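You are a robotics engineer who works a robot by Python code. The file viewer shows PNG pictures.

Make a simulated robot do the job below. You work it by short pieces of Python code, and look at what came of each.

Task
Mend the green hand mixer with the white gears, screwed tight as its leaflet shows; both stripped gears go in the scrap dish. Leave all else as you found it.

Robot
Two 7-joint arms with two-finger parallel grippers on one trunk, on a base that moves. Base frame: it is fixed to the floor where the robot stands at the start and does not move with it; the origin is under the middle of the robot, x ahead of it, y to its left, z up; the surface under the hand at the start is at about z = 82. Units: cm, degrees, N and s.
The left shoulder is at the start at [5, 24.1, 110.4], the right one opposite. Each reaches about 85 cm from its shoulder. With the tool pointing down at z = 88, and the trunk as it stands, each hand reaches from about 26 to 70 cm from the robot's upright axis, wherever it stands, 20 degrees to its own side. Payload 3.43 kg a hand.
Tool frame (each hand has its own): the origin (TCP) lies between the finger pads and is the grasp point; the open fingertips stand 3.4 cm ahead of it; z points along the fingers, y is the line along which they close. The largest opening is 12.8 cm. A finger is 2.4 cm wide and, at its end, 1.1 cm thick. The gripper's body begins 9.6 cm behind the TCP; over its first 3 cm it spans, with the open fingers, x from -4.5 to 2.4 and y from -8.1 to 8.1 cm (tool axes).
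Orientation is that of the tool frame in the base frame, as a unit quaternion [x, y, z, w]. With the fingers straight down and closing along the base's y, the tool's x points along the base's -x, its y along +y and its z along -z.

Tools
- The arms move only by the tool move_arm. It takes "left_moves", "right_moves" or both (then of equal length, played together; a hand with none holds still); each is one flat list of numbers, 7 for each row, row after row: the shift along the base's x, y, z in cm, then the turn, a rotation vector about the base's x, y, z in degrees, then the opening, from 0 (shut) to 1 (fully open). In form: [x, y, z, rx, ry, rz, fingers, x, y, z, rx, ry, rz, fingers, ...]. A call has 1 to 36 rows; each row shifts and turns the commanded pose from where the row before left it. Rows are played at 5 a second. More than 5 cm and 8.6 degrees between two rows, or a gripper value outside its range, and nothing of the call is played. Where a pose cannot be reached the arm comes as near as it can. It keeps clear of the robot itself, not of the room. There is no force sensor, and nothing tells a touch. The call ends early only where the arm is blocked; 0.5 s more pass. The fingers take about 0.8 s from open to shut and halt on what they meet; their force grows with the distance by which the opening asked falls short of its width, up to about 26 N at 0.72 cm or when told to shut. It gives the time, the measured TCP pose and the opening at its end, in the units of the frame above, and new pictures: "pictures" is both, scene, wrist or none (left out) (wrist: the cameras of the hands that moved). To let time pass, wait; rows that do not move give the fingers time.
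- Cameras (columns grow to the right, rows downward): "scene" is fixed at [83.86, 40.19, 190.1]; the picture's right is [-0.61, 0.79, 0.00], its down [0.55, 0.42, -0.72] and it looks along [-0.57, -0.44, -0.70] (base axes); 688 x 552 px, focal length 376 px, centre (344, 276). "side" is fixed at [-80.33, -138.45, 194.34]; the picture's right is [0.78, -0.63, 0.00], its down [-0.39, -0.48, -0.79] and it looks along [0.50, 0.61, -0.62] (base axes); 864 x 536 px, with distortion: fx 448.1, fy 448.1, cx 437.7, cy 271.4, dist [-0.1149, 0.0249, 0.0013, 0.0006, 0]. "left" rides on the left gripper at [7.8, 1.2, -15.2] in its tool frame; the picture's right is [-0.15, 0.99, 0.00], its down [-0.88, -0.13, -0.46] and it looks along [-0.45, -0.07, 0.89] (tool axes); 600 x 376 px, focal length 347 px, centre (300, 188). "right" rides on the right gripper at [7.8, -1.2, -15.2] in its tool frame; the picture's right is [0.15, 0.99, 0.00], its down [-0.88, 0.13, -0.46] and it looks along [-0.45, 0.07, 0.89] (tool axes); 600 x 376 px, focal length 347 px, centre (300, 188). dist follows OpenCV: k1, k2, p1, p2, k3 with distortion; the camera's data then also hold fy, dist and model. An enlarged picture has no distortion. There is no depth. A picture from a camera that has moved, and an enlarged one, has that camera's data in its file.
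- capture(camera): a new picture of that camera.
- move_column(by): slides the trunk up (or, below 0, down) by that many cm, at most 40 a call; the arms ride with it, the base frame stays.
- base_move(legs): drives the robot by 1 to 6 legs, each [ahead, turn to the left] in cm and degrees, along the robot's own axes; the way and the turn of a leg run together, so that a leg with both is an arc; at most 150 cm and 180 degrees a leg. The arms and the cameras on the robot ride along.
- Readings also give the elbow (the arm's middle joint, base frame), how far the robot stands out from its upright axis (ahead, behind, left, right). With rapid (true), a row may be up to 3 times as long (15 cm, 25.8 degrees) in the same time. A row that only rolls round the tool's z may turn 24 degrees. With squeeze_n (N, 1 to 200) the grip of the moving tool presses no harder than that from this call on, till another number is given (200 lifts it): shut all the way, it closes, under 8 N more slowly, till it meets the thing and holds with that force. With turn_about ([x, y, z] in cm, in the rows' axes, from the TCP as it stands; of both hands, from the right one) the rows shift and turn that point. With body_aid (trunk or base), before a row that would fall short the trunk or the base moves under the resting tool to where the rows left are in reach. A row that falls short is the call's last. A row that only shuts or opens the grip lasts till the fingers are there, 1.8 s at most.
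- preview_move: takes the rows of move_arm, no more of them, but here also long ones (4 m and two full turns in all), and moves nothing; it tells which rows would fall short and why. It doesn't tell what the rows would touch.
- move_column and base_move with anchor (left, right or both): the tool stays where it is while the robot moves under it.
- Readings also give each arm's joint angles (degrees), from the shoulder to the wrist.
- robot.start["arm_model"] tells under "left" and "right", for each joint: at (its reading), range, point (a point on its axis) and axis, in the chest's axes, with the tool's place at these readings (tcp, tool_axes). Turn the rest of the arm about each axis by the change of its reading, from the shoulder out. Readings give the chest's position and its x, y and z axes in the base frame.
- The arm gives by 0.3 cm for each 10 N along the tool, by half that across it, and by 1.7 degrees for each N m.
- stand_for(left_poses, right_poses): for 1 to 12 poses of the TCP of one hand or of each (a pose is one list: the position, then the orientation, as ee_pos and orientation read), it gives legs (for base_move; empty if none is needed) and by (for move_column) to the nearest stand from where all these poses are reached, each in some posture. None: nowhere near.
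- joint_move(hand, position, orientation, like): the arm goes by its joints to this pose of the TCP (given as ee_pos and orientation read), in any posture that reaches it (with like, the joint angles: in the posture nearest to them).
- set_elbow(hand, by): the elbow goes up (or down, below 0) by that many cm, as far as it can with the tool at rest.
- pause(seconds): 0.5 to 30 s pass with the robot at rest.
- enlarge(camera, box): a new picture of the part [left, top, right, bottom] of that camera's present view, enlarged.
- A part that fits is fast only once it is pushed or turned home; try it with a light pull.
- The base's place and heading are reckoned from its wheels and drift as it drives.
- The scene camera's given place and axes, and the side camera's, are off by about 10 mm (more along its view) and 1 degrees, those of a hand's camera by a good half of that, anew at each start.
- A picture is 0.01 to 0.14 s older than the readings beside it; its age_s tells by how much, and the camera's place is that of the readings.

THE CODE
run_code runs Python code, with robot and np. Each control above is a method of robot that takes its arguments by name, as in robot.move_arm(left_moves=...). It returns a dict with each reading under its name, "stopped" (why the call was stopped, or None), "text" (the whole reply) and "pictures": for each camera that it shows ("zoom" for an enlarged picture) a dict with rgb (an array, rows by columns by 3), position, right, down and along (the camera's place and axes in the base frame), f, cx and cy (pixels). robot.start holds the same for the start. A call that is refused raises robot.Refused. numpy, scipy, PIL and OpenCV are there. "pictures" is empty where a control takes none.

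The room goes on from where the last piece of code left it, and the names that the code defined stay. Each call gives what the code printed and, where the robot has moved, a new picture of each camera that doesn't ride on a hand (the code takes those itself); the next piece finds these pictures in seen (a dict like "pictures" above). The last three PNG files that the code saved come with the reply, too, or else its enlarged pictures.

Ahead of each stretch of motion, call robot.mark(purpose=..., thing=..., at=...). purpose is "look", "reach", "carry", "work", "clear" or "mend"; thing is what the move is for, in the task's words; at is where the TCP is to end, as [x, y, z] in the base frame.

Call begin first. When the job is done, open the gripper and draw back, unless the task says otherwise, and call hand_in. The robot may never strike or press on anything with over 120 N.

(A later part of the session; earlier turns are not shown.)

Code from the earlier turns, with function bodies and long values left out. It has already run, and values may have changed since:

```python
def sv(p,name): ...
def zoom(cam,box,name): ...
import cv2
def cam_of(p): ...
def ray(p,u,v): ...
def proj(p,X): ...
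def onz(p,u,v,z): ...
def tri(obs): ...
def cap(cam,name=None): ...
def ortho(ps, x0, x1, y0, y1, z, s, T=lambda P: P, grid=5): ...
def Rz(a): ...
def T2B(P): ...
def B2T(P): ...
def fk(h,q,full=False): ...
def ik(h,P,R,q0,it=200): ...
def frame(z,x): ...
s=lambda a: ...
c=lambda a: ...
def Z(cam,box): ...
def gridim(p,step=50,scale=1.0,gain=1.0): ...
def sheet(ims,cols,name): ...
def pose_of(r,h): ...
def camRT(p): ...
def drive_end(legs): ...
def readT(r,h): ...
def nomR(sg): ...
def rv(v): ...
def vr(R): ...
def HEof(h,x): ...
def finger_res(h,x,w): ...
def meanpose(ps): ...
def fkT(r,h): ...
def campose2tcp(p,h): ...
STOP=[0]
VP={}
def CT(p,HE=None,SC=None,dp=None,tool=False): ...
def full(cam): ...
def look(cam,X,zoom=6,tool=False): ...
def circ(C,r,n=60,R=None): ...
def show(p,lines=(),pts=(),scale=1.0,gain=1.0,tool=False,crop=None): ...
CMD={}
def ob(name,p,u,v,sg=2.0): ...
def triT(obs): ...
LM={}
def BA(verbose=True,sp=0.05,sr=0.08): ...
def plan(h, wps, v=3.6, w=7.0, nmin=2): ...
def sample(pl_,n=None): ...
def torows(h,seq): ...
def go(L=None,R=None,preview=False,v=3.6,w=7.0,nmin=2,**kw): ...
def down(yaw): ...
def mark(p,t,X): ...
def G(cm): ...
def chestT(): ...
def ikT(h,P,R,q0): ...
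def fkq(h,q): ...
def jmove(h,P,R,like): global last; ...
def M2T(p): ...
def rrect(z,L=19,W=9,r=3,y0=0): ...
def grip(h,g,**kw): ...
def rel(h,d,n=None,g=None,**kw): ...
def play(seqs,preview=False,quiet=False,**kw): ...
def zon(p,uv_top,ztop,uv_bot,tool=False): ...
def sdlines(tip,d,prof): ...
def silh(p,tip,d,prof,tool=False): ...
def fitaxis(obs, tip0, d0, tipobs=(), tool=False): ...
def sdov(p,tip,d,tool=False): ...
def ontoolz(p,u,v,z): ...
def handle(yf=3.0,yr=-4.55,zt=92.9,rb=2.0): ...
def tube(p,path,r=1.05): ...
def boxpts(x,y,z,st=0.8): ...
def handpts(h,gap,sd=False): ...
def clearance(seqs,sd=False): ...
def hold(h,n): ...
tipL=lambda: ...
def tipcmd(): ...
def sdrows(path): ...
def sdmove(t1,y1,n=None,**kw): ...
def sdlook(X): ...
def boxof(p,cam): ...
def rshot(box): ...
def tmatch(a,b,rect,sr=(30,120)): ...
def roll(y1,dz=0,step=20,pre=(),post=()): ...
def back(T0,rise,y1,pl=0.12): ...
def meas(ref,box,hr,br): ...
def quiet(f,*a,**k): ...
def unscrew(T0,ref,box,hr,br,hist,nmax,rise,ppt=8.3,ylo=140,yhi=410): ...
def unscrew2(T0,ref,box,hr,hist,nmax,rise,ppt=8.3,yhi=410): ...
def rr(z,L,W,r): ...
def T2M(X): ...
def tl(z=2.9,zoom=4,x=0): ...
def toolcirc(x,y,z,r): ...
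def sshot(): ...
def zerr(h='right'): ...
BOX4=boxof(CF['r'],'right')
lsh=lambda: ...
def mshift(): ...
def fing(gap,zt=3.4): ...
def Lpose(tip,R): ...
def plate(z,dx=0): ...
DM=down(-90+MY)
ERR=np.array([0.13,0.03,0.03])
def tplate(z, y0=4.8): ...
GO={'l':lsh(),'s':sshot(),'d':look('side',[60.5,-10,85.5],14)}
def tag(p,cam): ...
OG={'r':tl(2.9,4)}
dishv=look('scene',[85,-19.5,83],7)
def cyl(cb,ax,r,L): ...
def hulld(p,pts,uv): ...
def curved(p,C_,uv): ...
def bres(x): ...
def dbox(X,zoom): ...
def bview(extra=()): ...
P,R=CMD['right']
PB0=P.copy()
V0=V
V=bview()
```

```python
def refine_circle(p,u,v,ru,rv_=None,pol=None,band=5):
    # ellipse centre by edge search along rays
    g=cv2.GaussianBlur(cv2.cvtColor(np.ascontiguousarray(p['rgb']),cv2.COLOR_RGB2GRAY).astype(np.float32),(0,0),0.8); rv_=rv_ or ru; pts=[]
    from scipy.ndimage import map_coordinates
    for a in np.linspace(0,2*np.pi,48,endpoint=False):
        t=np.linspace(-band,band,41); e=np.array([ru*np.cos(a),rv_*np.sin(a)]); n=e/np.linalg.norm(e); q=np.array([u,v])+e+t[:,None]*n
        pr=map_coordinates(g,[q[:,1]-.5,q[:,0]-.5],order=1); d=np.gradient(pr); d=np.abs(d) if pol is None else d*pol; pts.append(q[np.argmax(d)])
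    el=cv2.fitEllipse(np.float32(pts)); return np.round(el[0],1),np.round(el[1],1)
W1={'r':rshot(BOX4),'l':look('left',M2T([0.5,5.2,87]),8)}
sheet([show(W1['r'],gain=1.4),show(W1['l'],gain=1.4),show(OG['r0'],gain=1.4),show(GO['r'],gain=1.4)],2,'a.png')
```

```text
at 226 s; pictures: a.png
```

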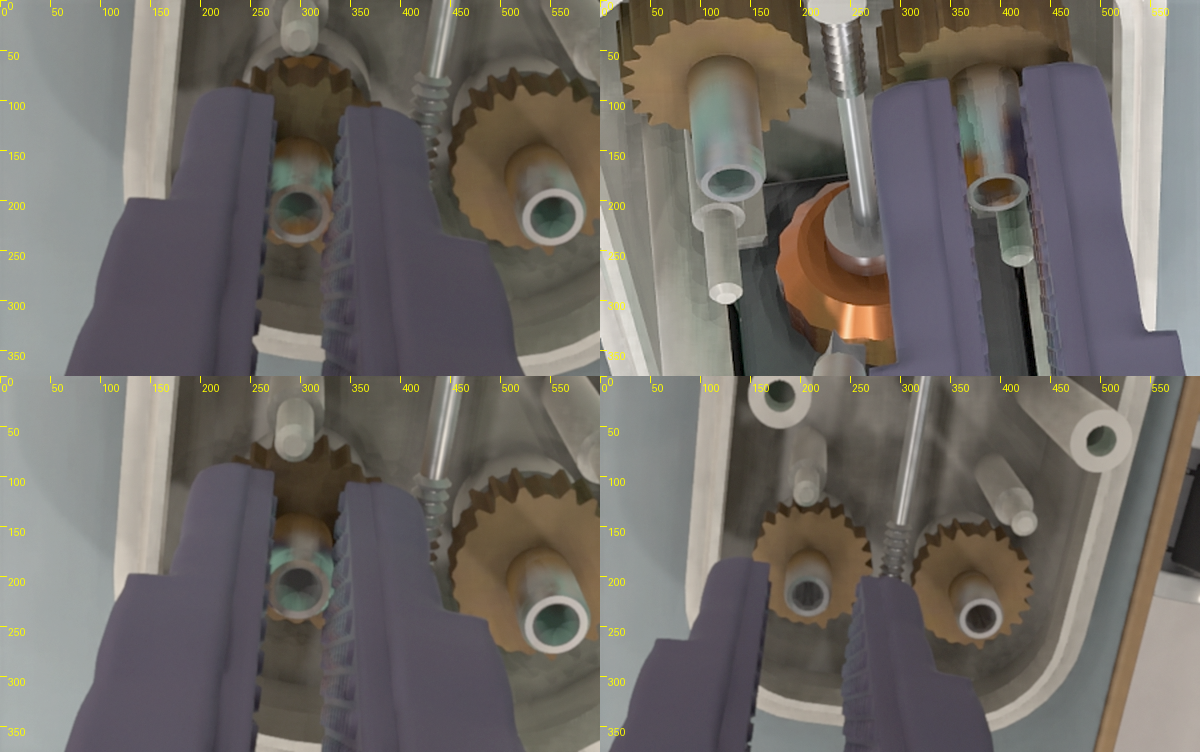

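```python
def inM(p,u,v,z,ztcp):
    X=ontoolz(p,u,v,ztcp-z); return np.array([-X[1],-X[0]])
for nm,p,zt,gf,zg_,pf,gn in (('now',W1['r'],89.88,(297.5,214),87.57,(297,37),(553,217)),('r0',OG['r0'],89.23,(299,214),86.92,(294,67),(555.5,248)),('rest',OG['r'],89.22,(307,204),86.92,(303,56),(566,238)),('rest2',GO['r'],91.95,(207,218),86.92,(205.5,117),(380.5,242))):
    a=inM(p,*gf,zg_,zt); b=inM(p,*pf,87.27,zt); c_=inM(p,*gn,86.92,zt); print(nm,a-b,a-c_,b-c_)
cl=CT(W1['l']); print(T2M(onz(cl,398,193,87.57))-T2M(onz(cl,417,260,87.27)),T2M(onz(cl,398,193,87.57))-T2M(onz(cl,131,183,86.92)))
cl=CT(GO['l']); print(T2M(onz(cl,382,187,86.92))-T2M(onz(cl,396.5,254,87.27)),T2M(onz(cl,382,187,86.92))-T2M(onz(cl,218.5,207,86.92)))
```

```text
now [-0.33  2.38] [3.67 0.19] [ 4.   -2.19]
r0 [-0.35  2.16] [ 3.63 -0.01] [ 3.98 -2.18]
rest [-0.35  2.16] [ 3.65 -0.01] [ 4.   -2.17]
rest2 [-0.31  2.16] [ 3.67 -0.02] [ 3.98 -2.18]
[-0.25  2.13  0.3 ] [ 3.73 -0.1   0.65]
[-0.24  2.16 -0.35] [ 3.73 -0.02  0.  ]
at 226 s; pictures: none, as the robot has not moved
```

```python
P,R=CMD['right']
play({'right':[(P+d,R,0) for d in ([0,-0.07,0],[0,-0.14,0],[0,-0.14,0])]})
V=bview(); W2=rshot(BOX4); print(tmatch(W1['r'],W2,(500,170,598,260),(20,30)))
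```

```text
right n 3 t 226.9 pos [62.63 -9.11 89.93] err [0.19 0.02 0.01] [ 0.06  0.09 -0.06] gap 0.88 q [96, 1, -101, 96, 95, -79, 5]
[-3.98  4.96  1.  ]
at 227 s; pictures: scene, side, a.png
```

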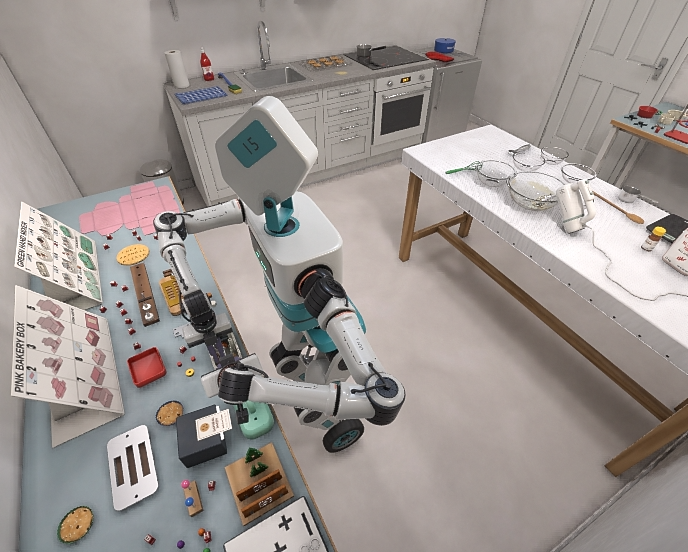

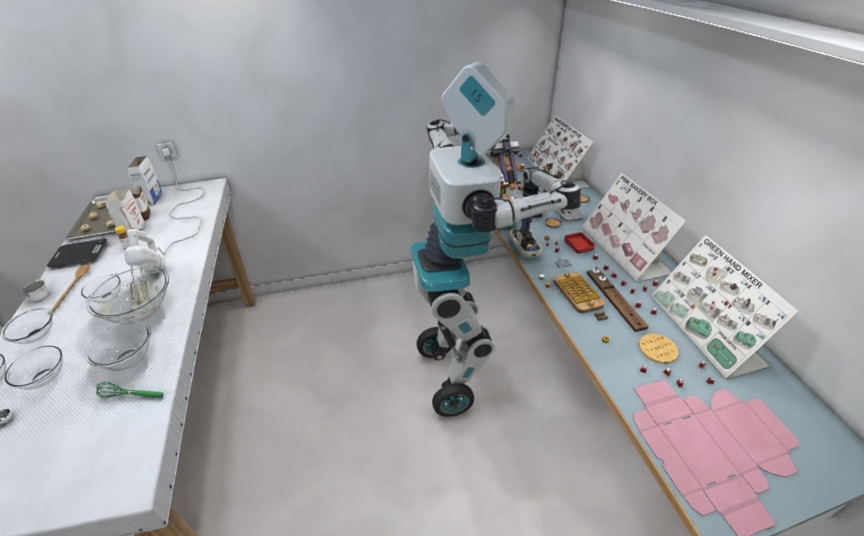

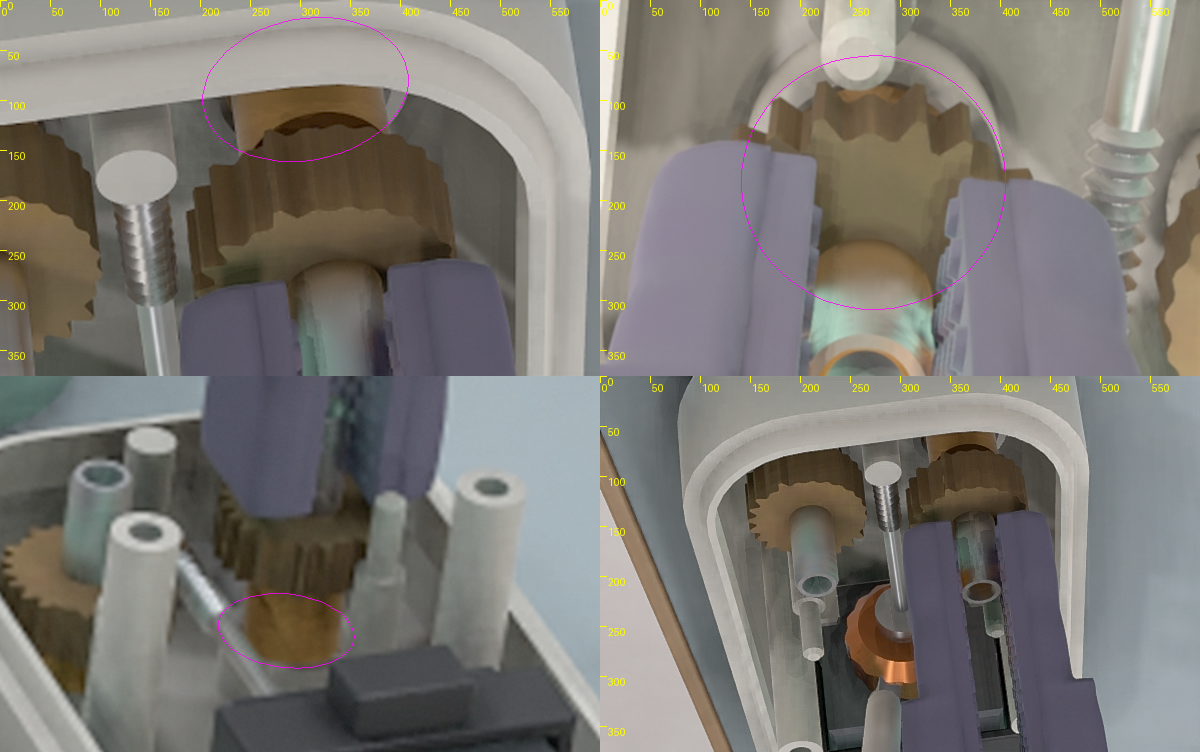

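```python
cl=CT(V['l'])
for z in (83.9,84.1,84.3,84.5): print(z,proj(cl,circ(M2T([1.8,5.72,z]),0.78))[:,1].min())
V1=V
P,R=CMD['right']
play({'right':[(P+d,R,0) for d in ([0,-0.02,0.1],[0,-0.03,0.22],[0,-0.03,0.35])]})
V=bview(); W3=rshot(BOX4); print(tmatch(W2,W3,(500,170,598,260),(20,30)))
```

```text
83.9 81.59943607799482
84.1 97.39746246470145
84.3 113.2472080003804
84.5 129.14892707655508
right n 3 t 227.9 pos [62.49 -9.17 90.29] err [ 0.05 -0.01  0.02] [ 0.    0.   -0.06] gap 0.88 q [96, 1, -100, 96, 95, -79, 5]
[-6.82 -2.61  0.99]
at 228 s; pictures: scene, side, a.png
```

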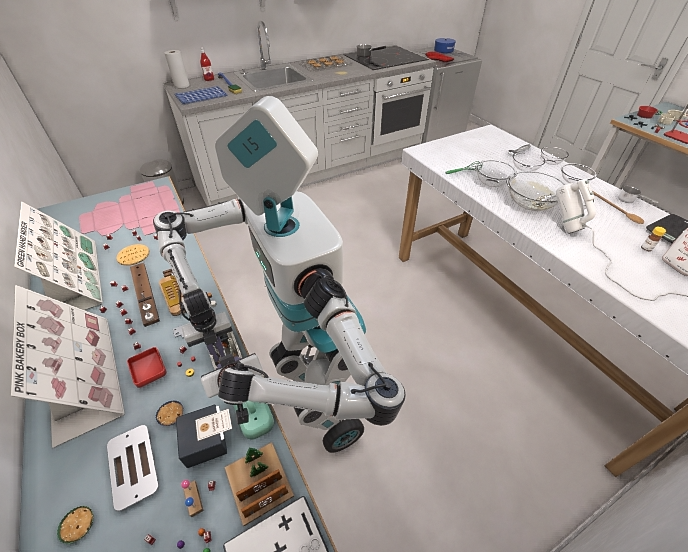

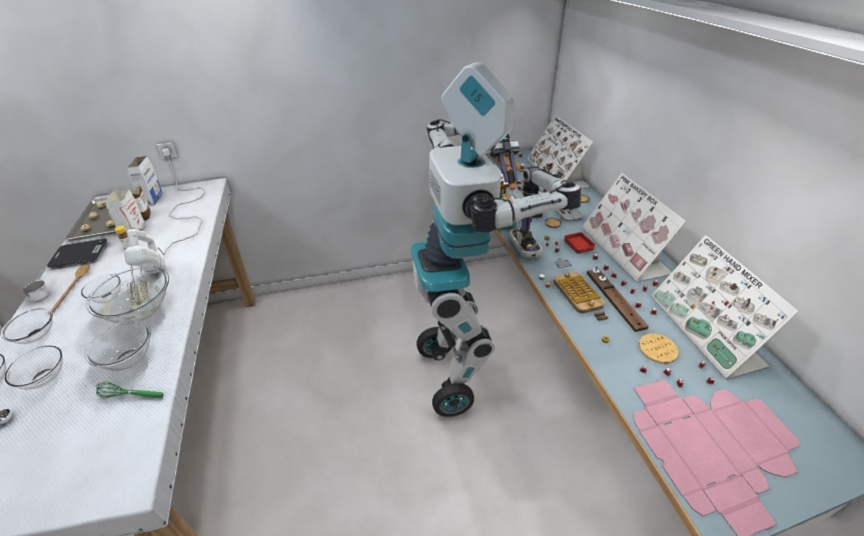

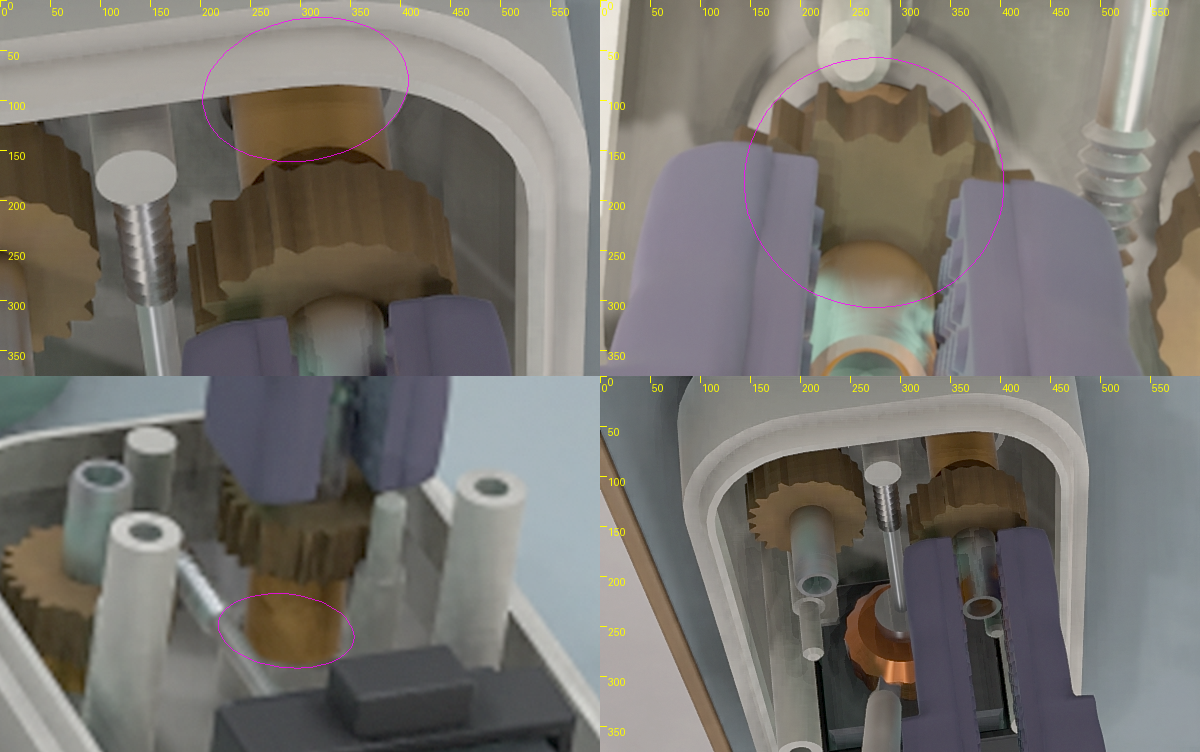

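```python
P,R=CMD['right']; z0=P[2]
play({'right':[(np.r_[P[:2],z],R,0) for z in np.linspace(z0,89.02,6)[1:]]})
W4={'l':lsh(),'r':rshot(BOX4)}; print(zerr())
grip('right',G(1.25))
W5={'l':lsh(),'r':rshot(BOX4)}
sheet([show(W4['l'],gain=1.4),show(W4['r'],gain=1.4),show(W5['l'],gain=1.4),show(W5['r'],gain=1.4)],2,'a.png')
```

```text
right n 5 t 229.1 pos [62.61 -9.07 89.11] err [0.17 0.09 0.09] [ 0.06  0.09 -0.06] gap 0.88 q [95, 1, -101, 96, 94, -78, 5]
0.0953221057753666
right n 1 t 229.8 pos [62.59 -9.09 89.05] err [0.15 0.07 0.03] [ 0.    0.   -0.06] gap 1.29 q [95, 1, -101, 96, 94, -78, 5]
at 230 s; pictures: scene, side, a.png
```

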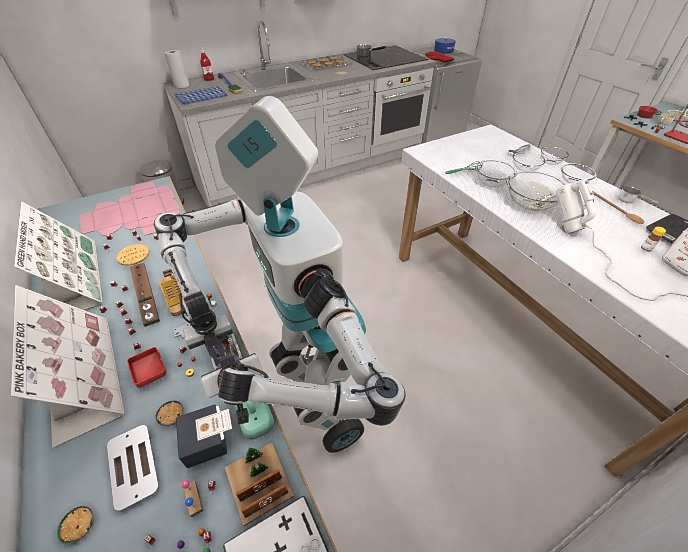

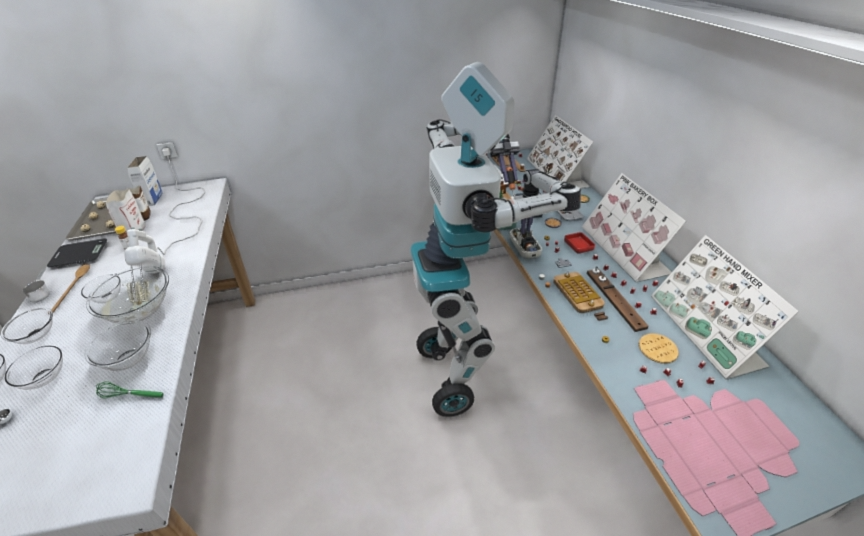

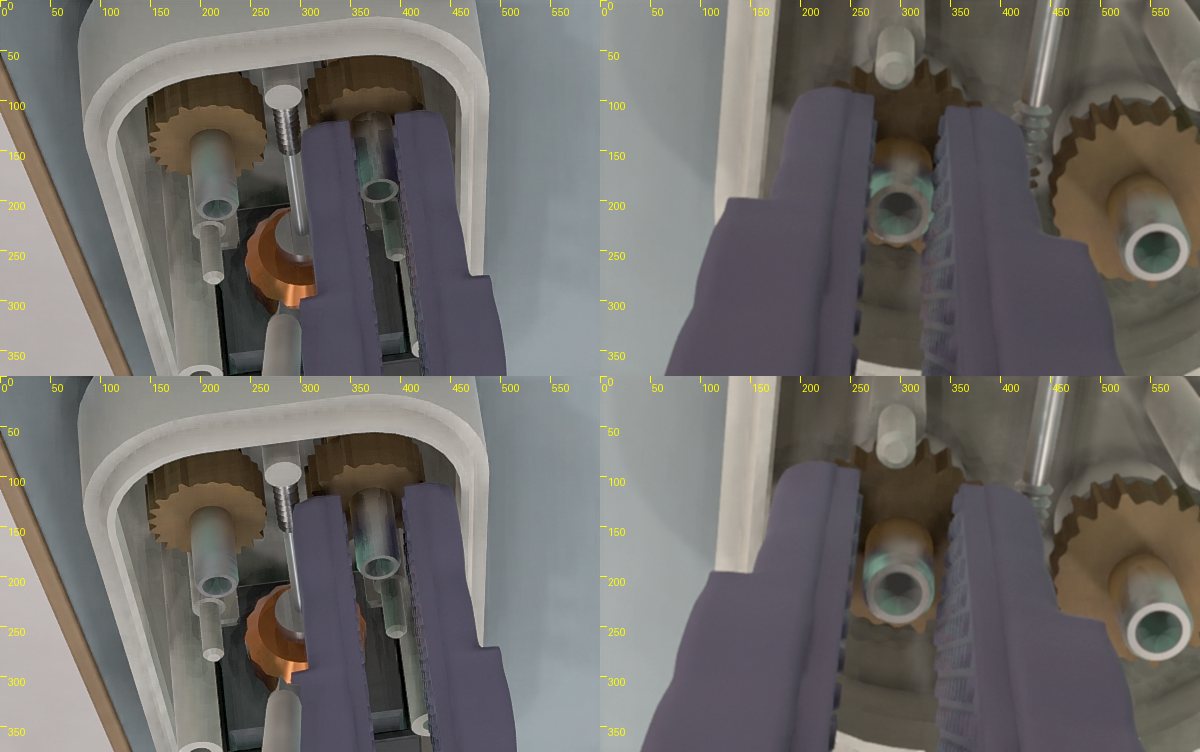

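```python
grip('right',0,quiet=True); W6=rshot(BOX4); PG0=CMD['right'][0].copy(); R=CMD['right'][1]
mark('carry','far stripped gear',[84,-19.5,88])
play({'right':[(PG0+[0,0,z],R,0) for z in (0.15,0.4,0.7,1.0)]})
V=bview(); W7=rshot(BOX4)
def relpos(p,zt):
    pf=tmatch(W6,p,(272,35,318,92),(25,60)); gn=tmatch(W6,p,(520,220,595,290),(40,60))
    b=inM(p,296+pf[0],72+pf[1],87.27,zt); c_=inM(p,556+gn[0],255+gn[1],86.92,zt); return b,c_,pf,gn
print(relpos(W6,89.05)); print(relpos(W7,90.05))
```

```text
right n 4 t 231.8 pos [62.47 -9.16 90.14] err [ 0.03 -0.    0.12] [ 0.    0.   -0.06] gap 0.87 q [96, 1, -100, 96, 95, -79, 5]
(array([ 0.31, -2.04]), array([-3.62,  0.15]), array([0.01, 0.  , 1.  ]), array([-0.,  0.,  1.]))
(array([ 0.36, -2.08]), array([-3.55,  0.12]), array([ -2.23, -24.9 ,   0.9 ]), array([-14.76, -31.27,   0.96]))
at 232 s; pictures: scene, side, a.png
```

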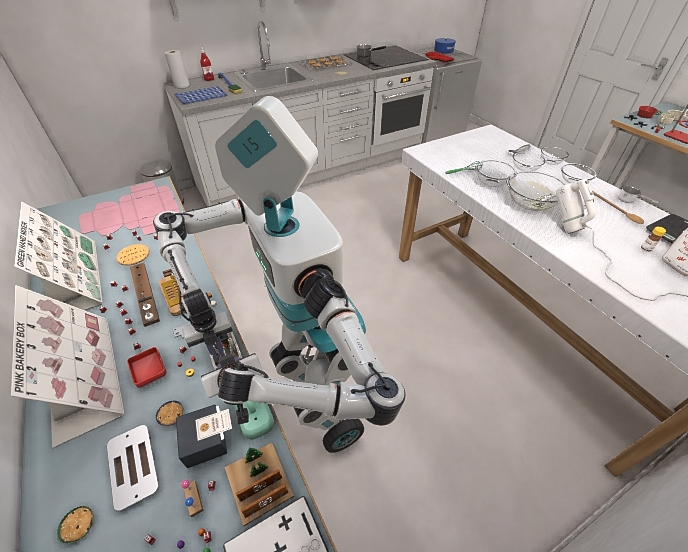

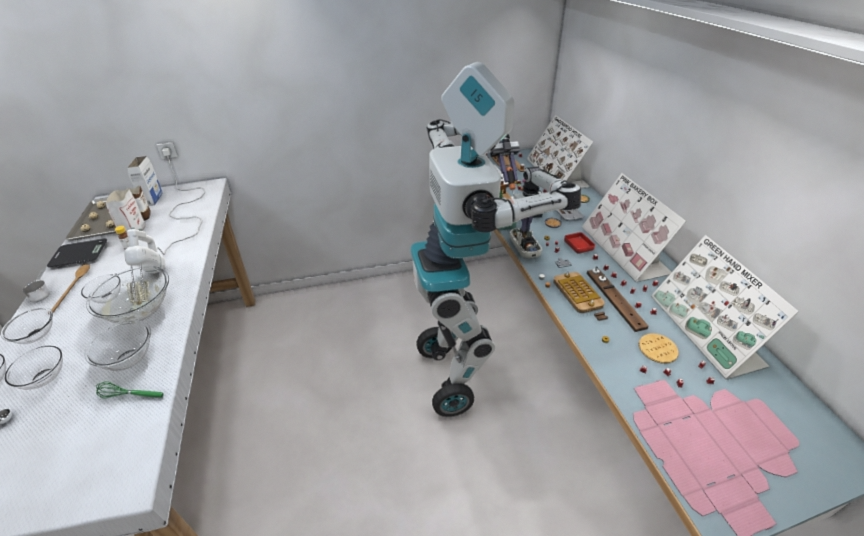

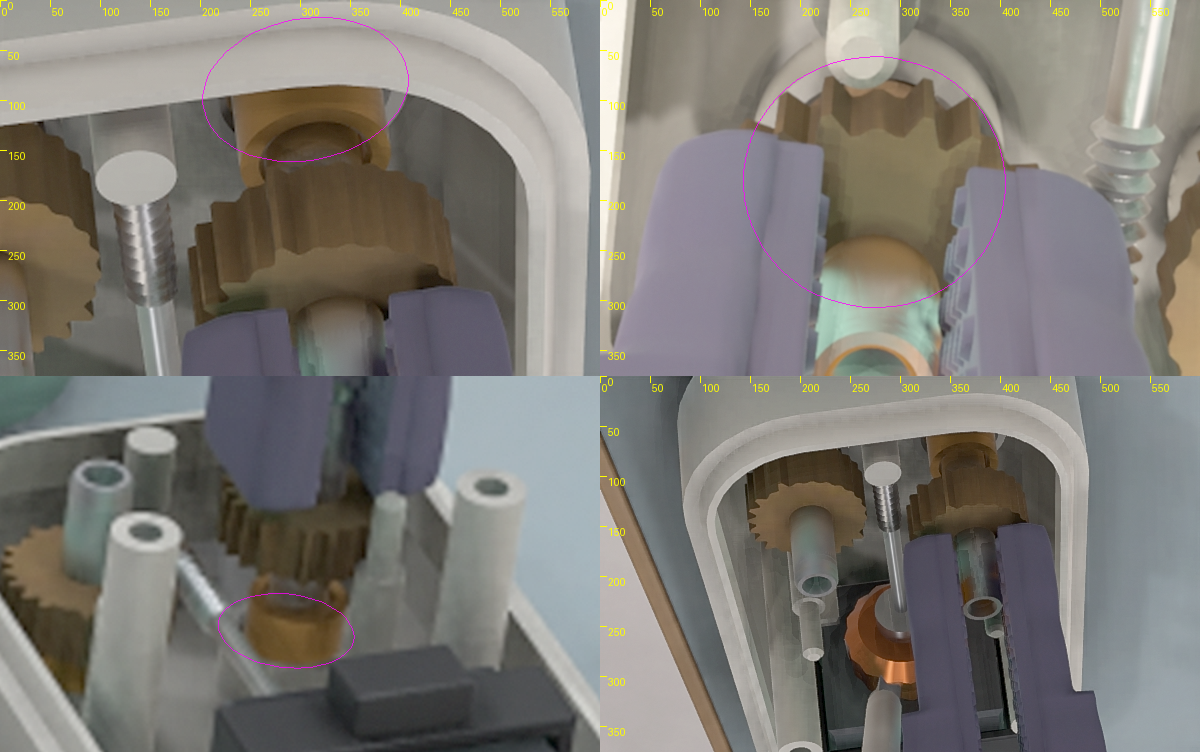

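```python
play({'right':[(PG0+[0.04,-0.02,z],R,0) for z in (1.1,1.35,1.65,2.0)]})
V=bview()
```

```text
right n 4 t 232.9 pos [62.51 -9.17 91.1 ] err [0.04 0.01 0.08] [ 0.06  0.09 -0.06] gap 0.87 q [96, 1, -99, 96, 96, -80, 5]
at 233 s; pictures: scene, side, a.png
```

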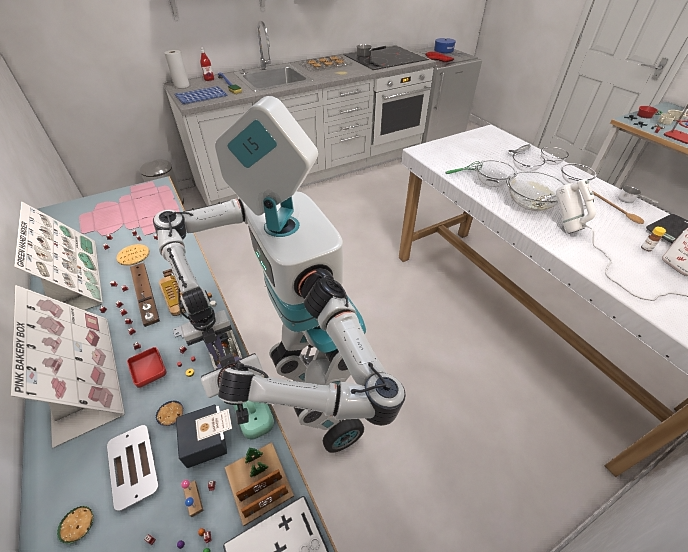

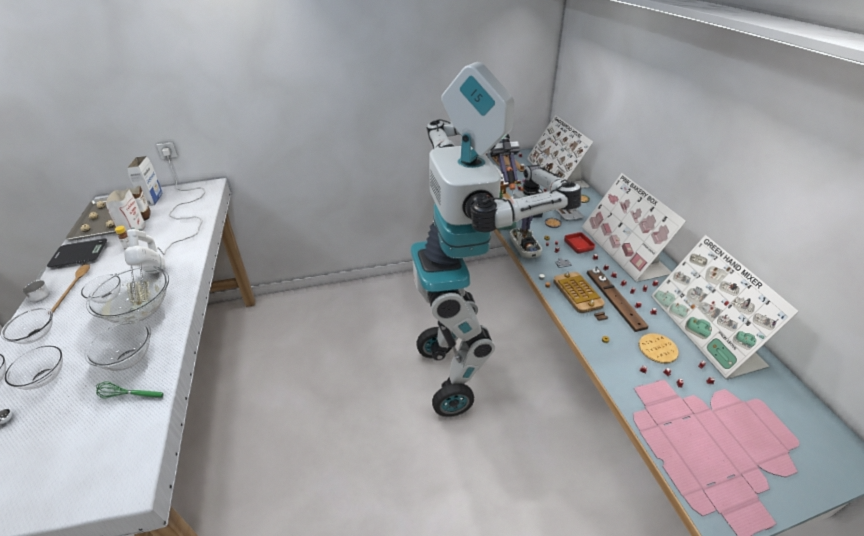

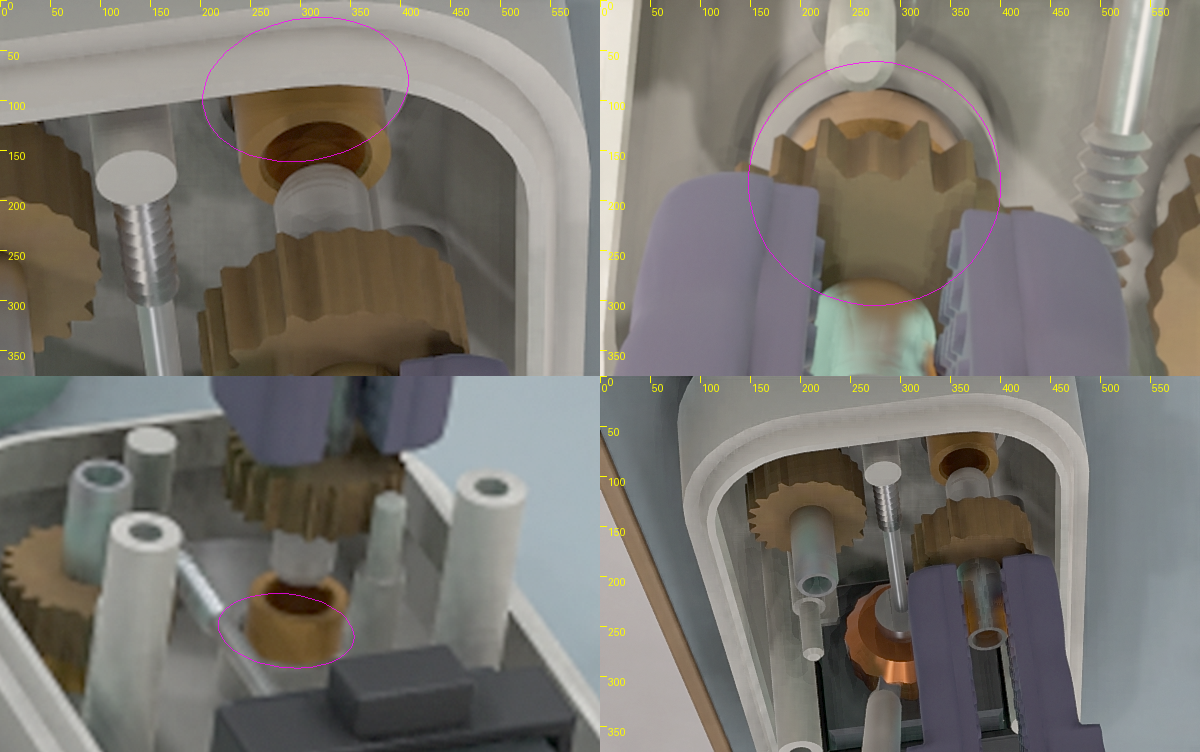

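```python
VREF=V; OG['hover']=(CMD['right'],rshot(BOX4),lsh())
cs_=[onz(CT(dishv),u+44,v+90,84.5) for u,v in ((176,118),(378,24),(443,190),(228,294))]; DC=np.mean(cs_,0); print(np.array(cs_),DC)
PD1=np.array([DC[0],DC[1]+1.8,89.0])
P,R=CMD['right']
go(R=[([P[0],P[1],95.5],None,None,2),([70,-12.5,97],),(PD1+[-1.5,0.5,5],),(PD1+[0,0,1.5],None,None,2),(PD1,None,None,0.9)],v=3.2)
print(zerr())
DD={'r0':look('right',[0,0,5],2,tool=True)}
mark('clear','far stripped gear',PD1+[0,0,4])
grip('right',G(2.6),quiet=True)
DD['r1']=look('right',[0,0,5],2,tool=True)
PG=M2T([-1.82,5.74,89.2])
mark('reach','near stripped gear',PG)
go(R=[(PD1+[0,0,3],None,None,2),([70,-12.5,95],None,G(2)),(PG-ERR+[0.5,-0.2,5],None,G(1.5)),(PG-ERR+[0,0,2.0],None,None,1.5)],v=3.2)
ON={'r':rshot(BOX4),'l':lsh()}
sheet([show(DD['r0']),show(look('scene',DC,7)).crop((44,90,644,466)),show(ON['r'],[toolcirc(0,0,4.28,.47)],tool=True,gain=1.4),show(ON['l'],gain=1.4)],2,'a.png')
```

```text
[[ 89.14 -24.85  84.5 ]
 [ 80.01 -25.77  84.5 ]
 [ 79.   -14.87  84.5 ]
 [ 88.27 -14.06  84.5 ]] [ 84.11 -19.89  84.5 ]
right n 13 t 235.8 pos [ 84.17 -18.05  89.03] err [0.06 0.03 0.03] [ 0.    0.   -0.06] gap 0.87 q [90, 0, -99, 47, 96, -83, -42]
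0.05894558908832437
right n 12 t 239.5 pos [58.88 -8.95 91.39] err [ 0.12 -0.02  0.22] [ 0.25 -0.03 -0.16] gap 1.63 q [98, 1, -99, 103, 96, -80, 12]
at 240 s; pictures: scene, side, a.png
```

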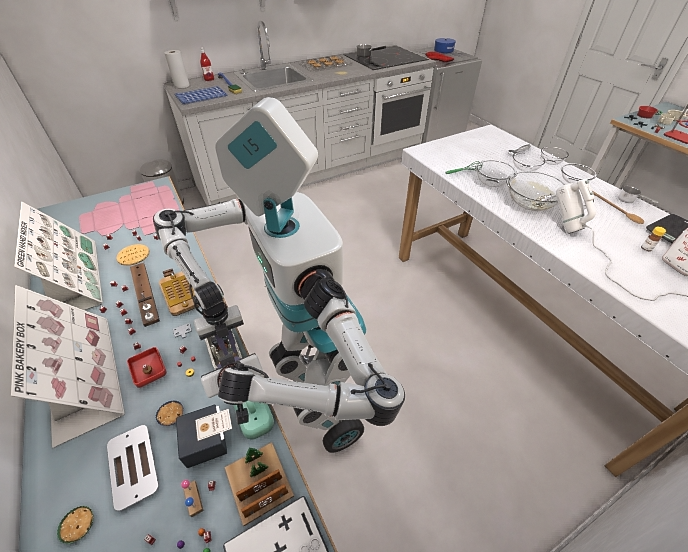

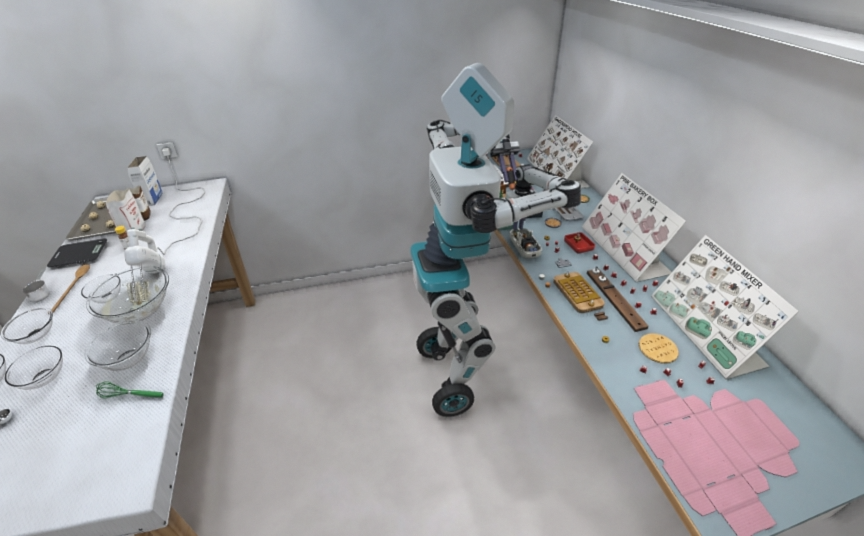

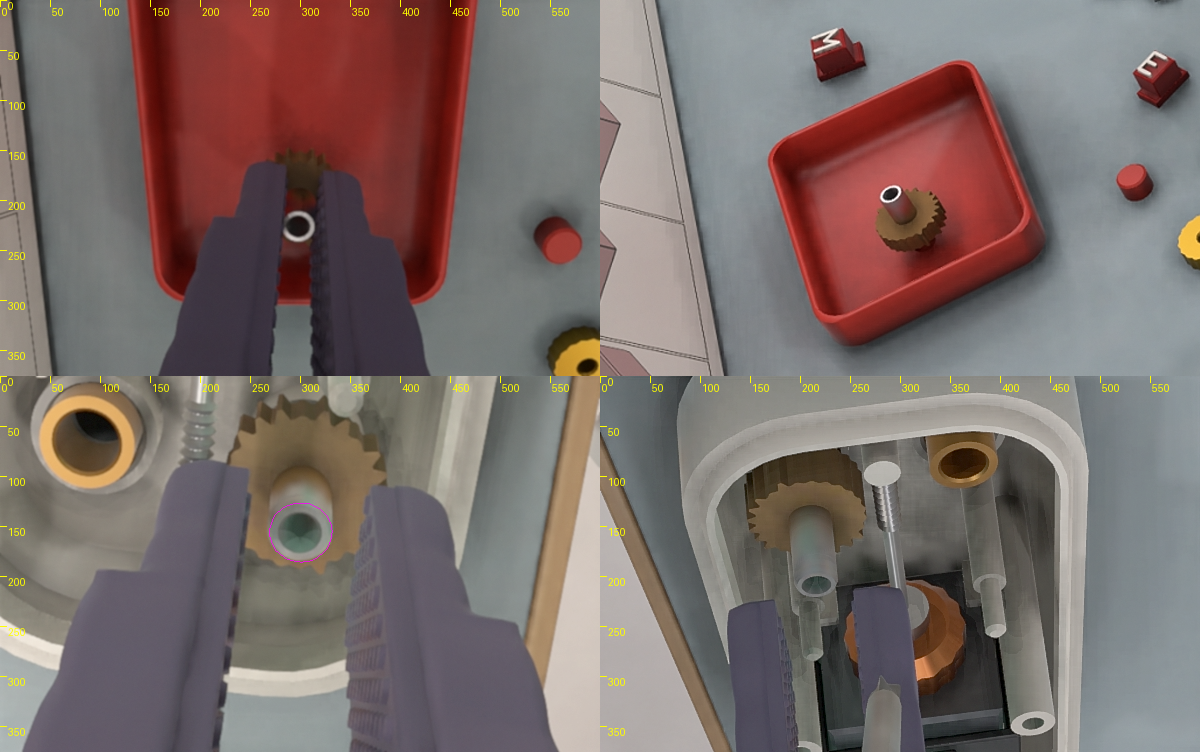

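```python
P,R=CMD['right']
play({'right':[(P+[0,0,-z],R,G(1.45)) for z in (0.6,1.3,1.8,2.0)]})
ON['r1']=rshot(BOX4); ON['l1']=lsh(); print(zerr())
print(refine_circle(ON['r1'],298,212,33,31),refine_circle(W5['r'],298,218,33,31),refine_circle(W6,298,218,33,31))
sheet([show(ON['r1'],[toolcirc(0,0,2.3,.47)],tool=True,gain=1.4),show(ON['l1'],gain=1.4)],2,'a.png')
```

```text
right n 4 t 240.6 pos [58.96 -9.   89.25] err [ 0.21 -0.07  0.08] [ 0.09 -0.06 -0.16] gap 1.5 q [96, 0, -101, 103, 93, -78, 12]
0.11493592480101711
(array([297.3, 211.2]), array([51.9, 69.1])) (array([298.9, 217.7]), array([58.8, 68.9])) (array([298.3, 217.4]), array([59.3, 69.4]))
at 241 s; pictures: scene, side, a.png
```

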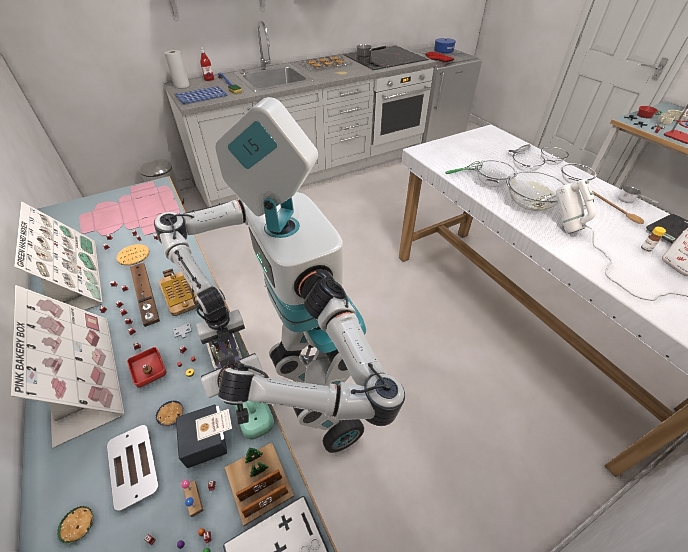

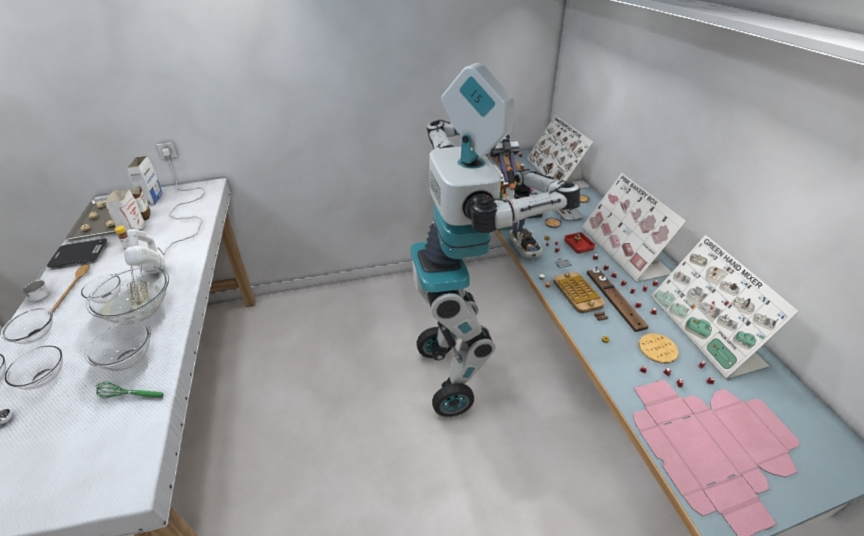

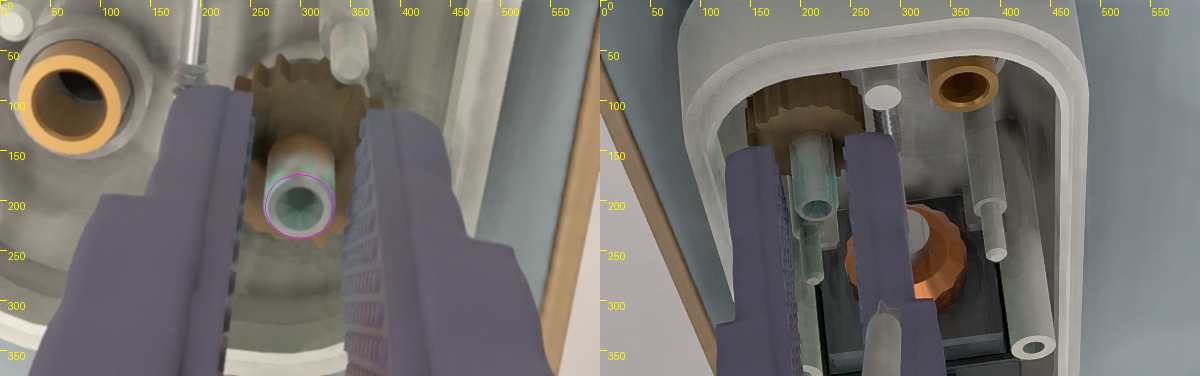

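```python
grip('right',0,quiet=True); ON['r2']=rshot(BOX4); PG1=CMD['right'][0].copy(); R=CMD['right'][1]
mark('carry','near stripped gear',[84,-22,89])
play({'right':[(PG1+[0.04*min(1,z/0.4),-0.025*min(1,z/0.4),z],R,0) for z in (0.15,0.4,0.7,1.1)]})
Xn=M2T([-1.84,5.76,84.8]); BOXNL=boxof(look('left',Xn,11),'left')
ON['l3']=tag(Z('left',BOXNL),'left'); ON['r3']=rshot(BOX4)
sheet([show(ON['l3'],[circ(M2T([-1.84,5.72,84.17]),.8)],gain=1.6),show(ON['r3'],gain=1.4)],2,'a.png')
```

```text
right n 4 t 242.6 pos [58.92 -8.83 90.4 ] err [0.13 0.12 0.13] [ 0.09 -0.06 -0.16] gap 0.9 q [97, 0, -100, 103, 94, -79, 12]
at 243 s; pictures: scene, side, a.png
```

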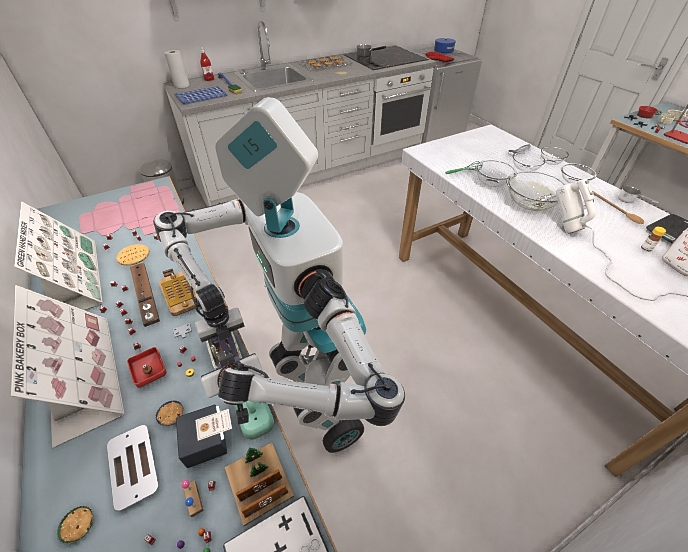

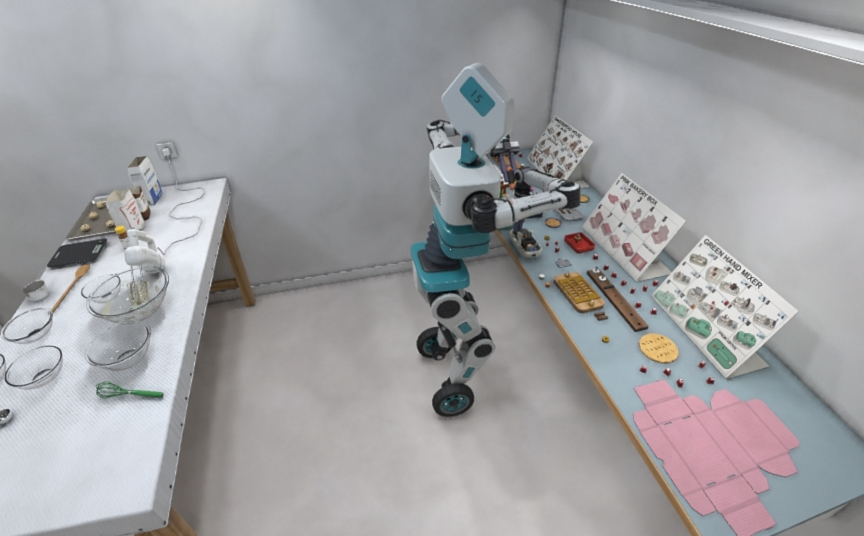

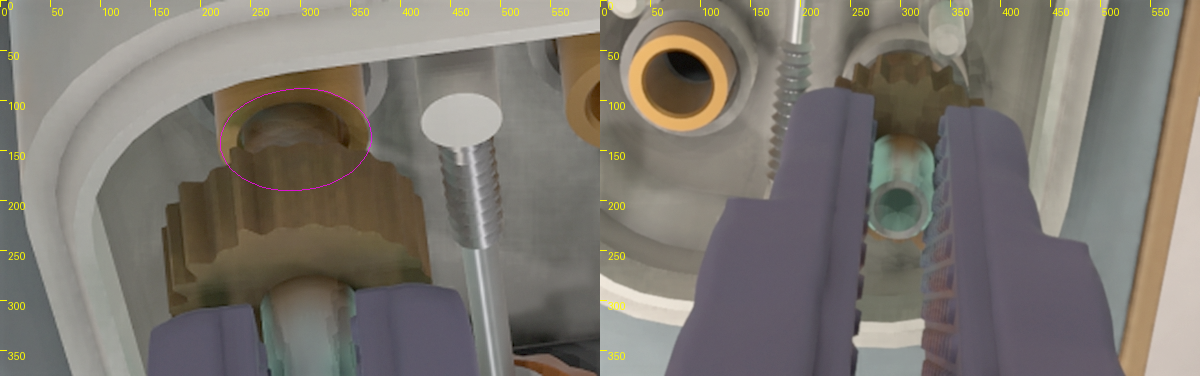

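```python
play({'right':[(PG1+[0.04,-0.025,z],R,0) for z in (1.4,1.7,2.0)]},quiet=True)
ON['hover']=(CMD['right'],rshot(BOX4),lsh(),tag(Z('left',BOXNL),'left'))
a=ON['hover'][3]; print('bush moved px',tmatch(ON['l3'],a,(215,75,370,110),(15,25)))
assert abs(tmatch(ON['l3'],a,(215,75,370,110),(15,25))[1])<6
RD=rv([15,0,0])@DM; Fd=np.array([84.9,-19.7,82.45]); PD2=Fd-RD[:,2]*6.65
P,R=CMD['right']
go(R=[([P[0],P[1],95.6],None,None,2),([70,-14,97],),(PD2+[-1,-1.3,5],RD),(PD2+[0.2,-1.4,1.2],None,None,2),(PD2+[0.1,-1.0,0.1],None,None,0.9),(PD2,None,None,0.7)],v=3.2)
DD['r2']=look('right',[0,0,5],2,tool=True)
mark('clear','near stripped gear',PD2+[0,0,4])
grip('right',G(2.6),quiet=True)
g1=LM['g2']+[0,4.99,0]
mark('reach','white gear',[g1[0],g1[1],88.6])
go(R=[(PD2-RD[:,2]*3.5,None,None,2),([82,-33,94],DM,G(1.9)),([g1[0]-0.1,g1[1],91.6],None,None,2)],v=3.2)
NG={'r':rshot(BOX4),'s':look('scene',g1,16),'d':look('side',g1,20)}
sheet([show(DD['r2']),show(look('scene',DC,7)).crop((44,90,644,466)),show(NG['r'],[toolcirc(0,0,5.3,.47)],tool=True,gain=1.3),show(NG['d'],gain=1.3).crop((132,80,732,456)),show(a,gain=1.5),show(lsh(),gain=1.4)],2,'a.png')
```

```text
bush moved px [-0.27 -0.03  0.96]
right n 17 t 247.3 pos [ 85.09 -21.4   88.93] err [0.19 0.02 0.06] [-0.34 -0.06 -0.04] gap 0.9 q [85, 14, -91, 57, 98, -76, -48]
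right n 10 t 251.2 pos [ 79.96 -40.77  91.59] err [ 0.05  0.   -0.01] [0.32 0.06 0.1 ] gap 1.9 q [92, 40, -96, 80, 93, -85, -49]
at 251 s; pictures: scene, side, a.png
```

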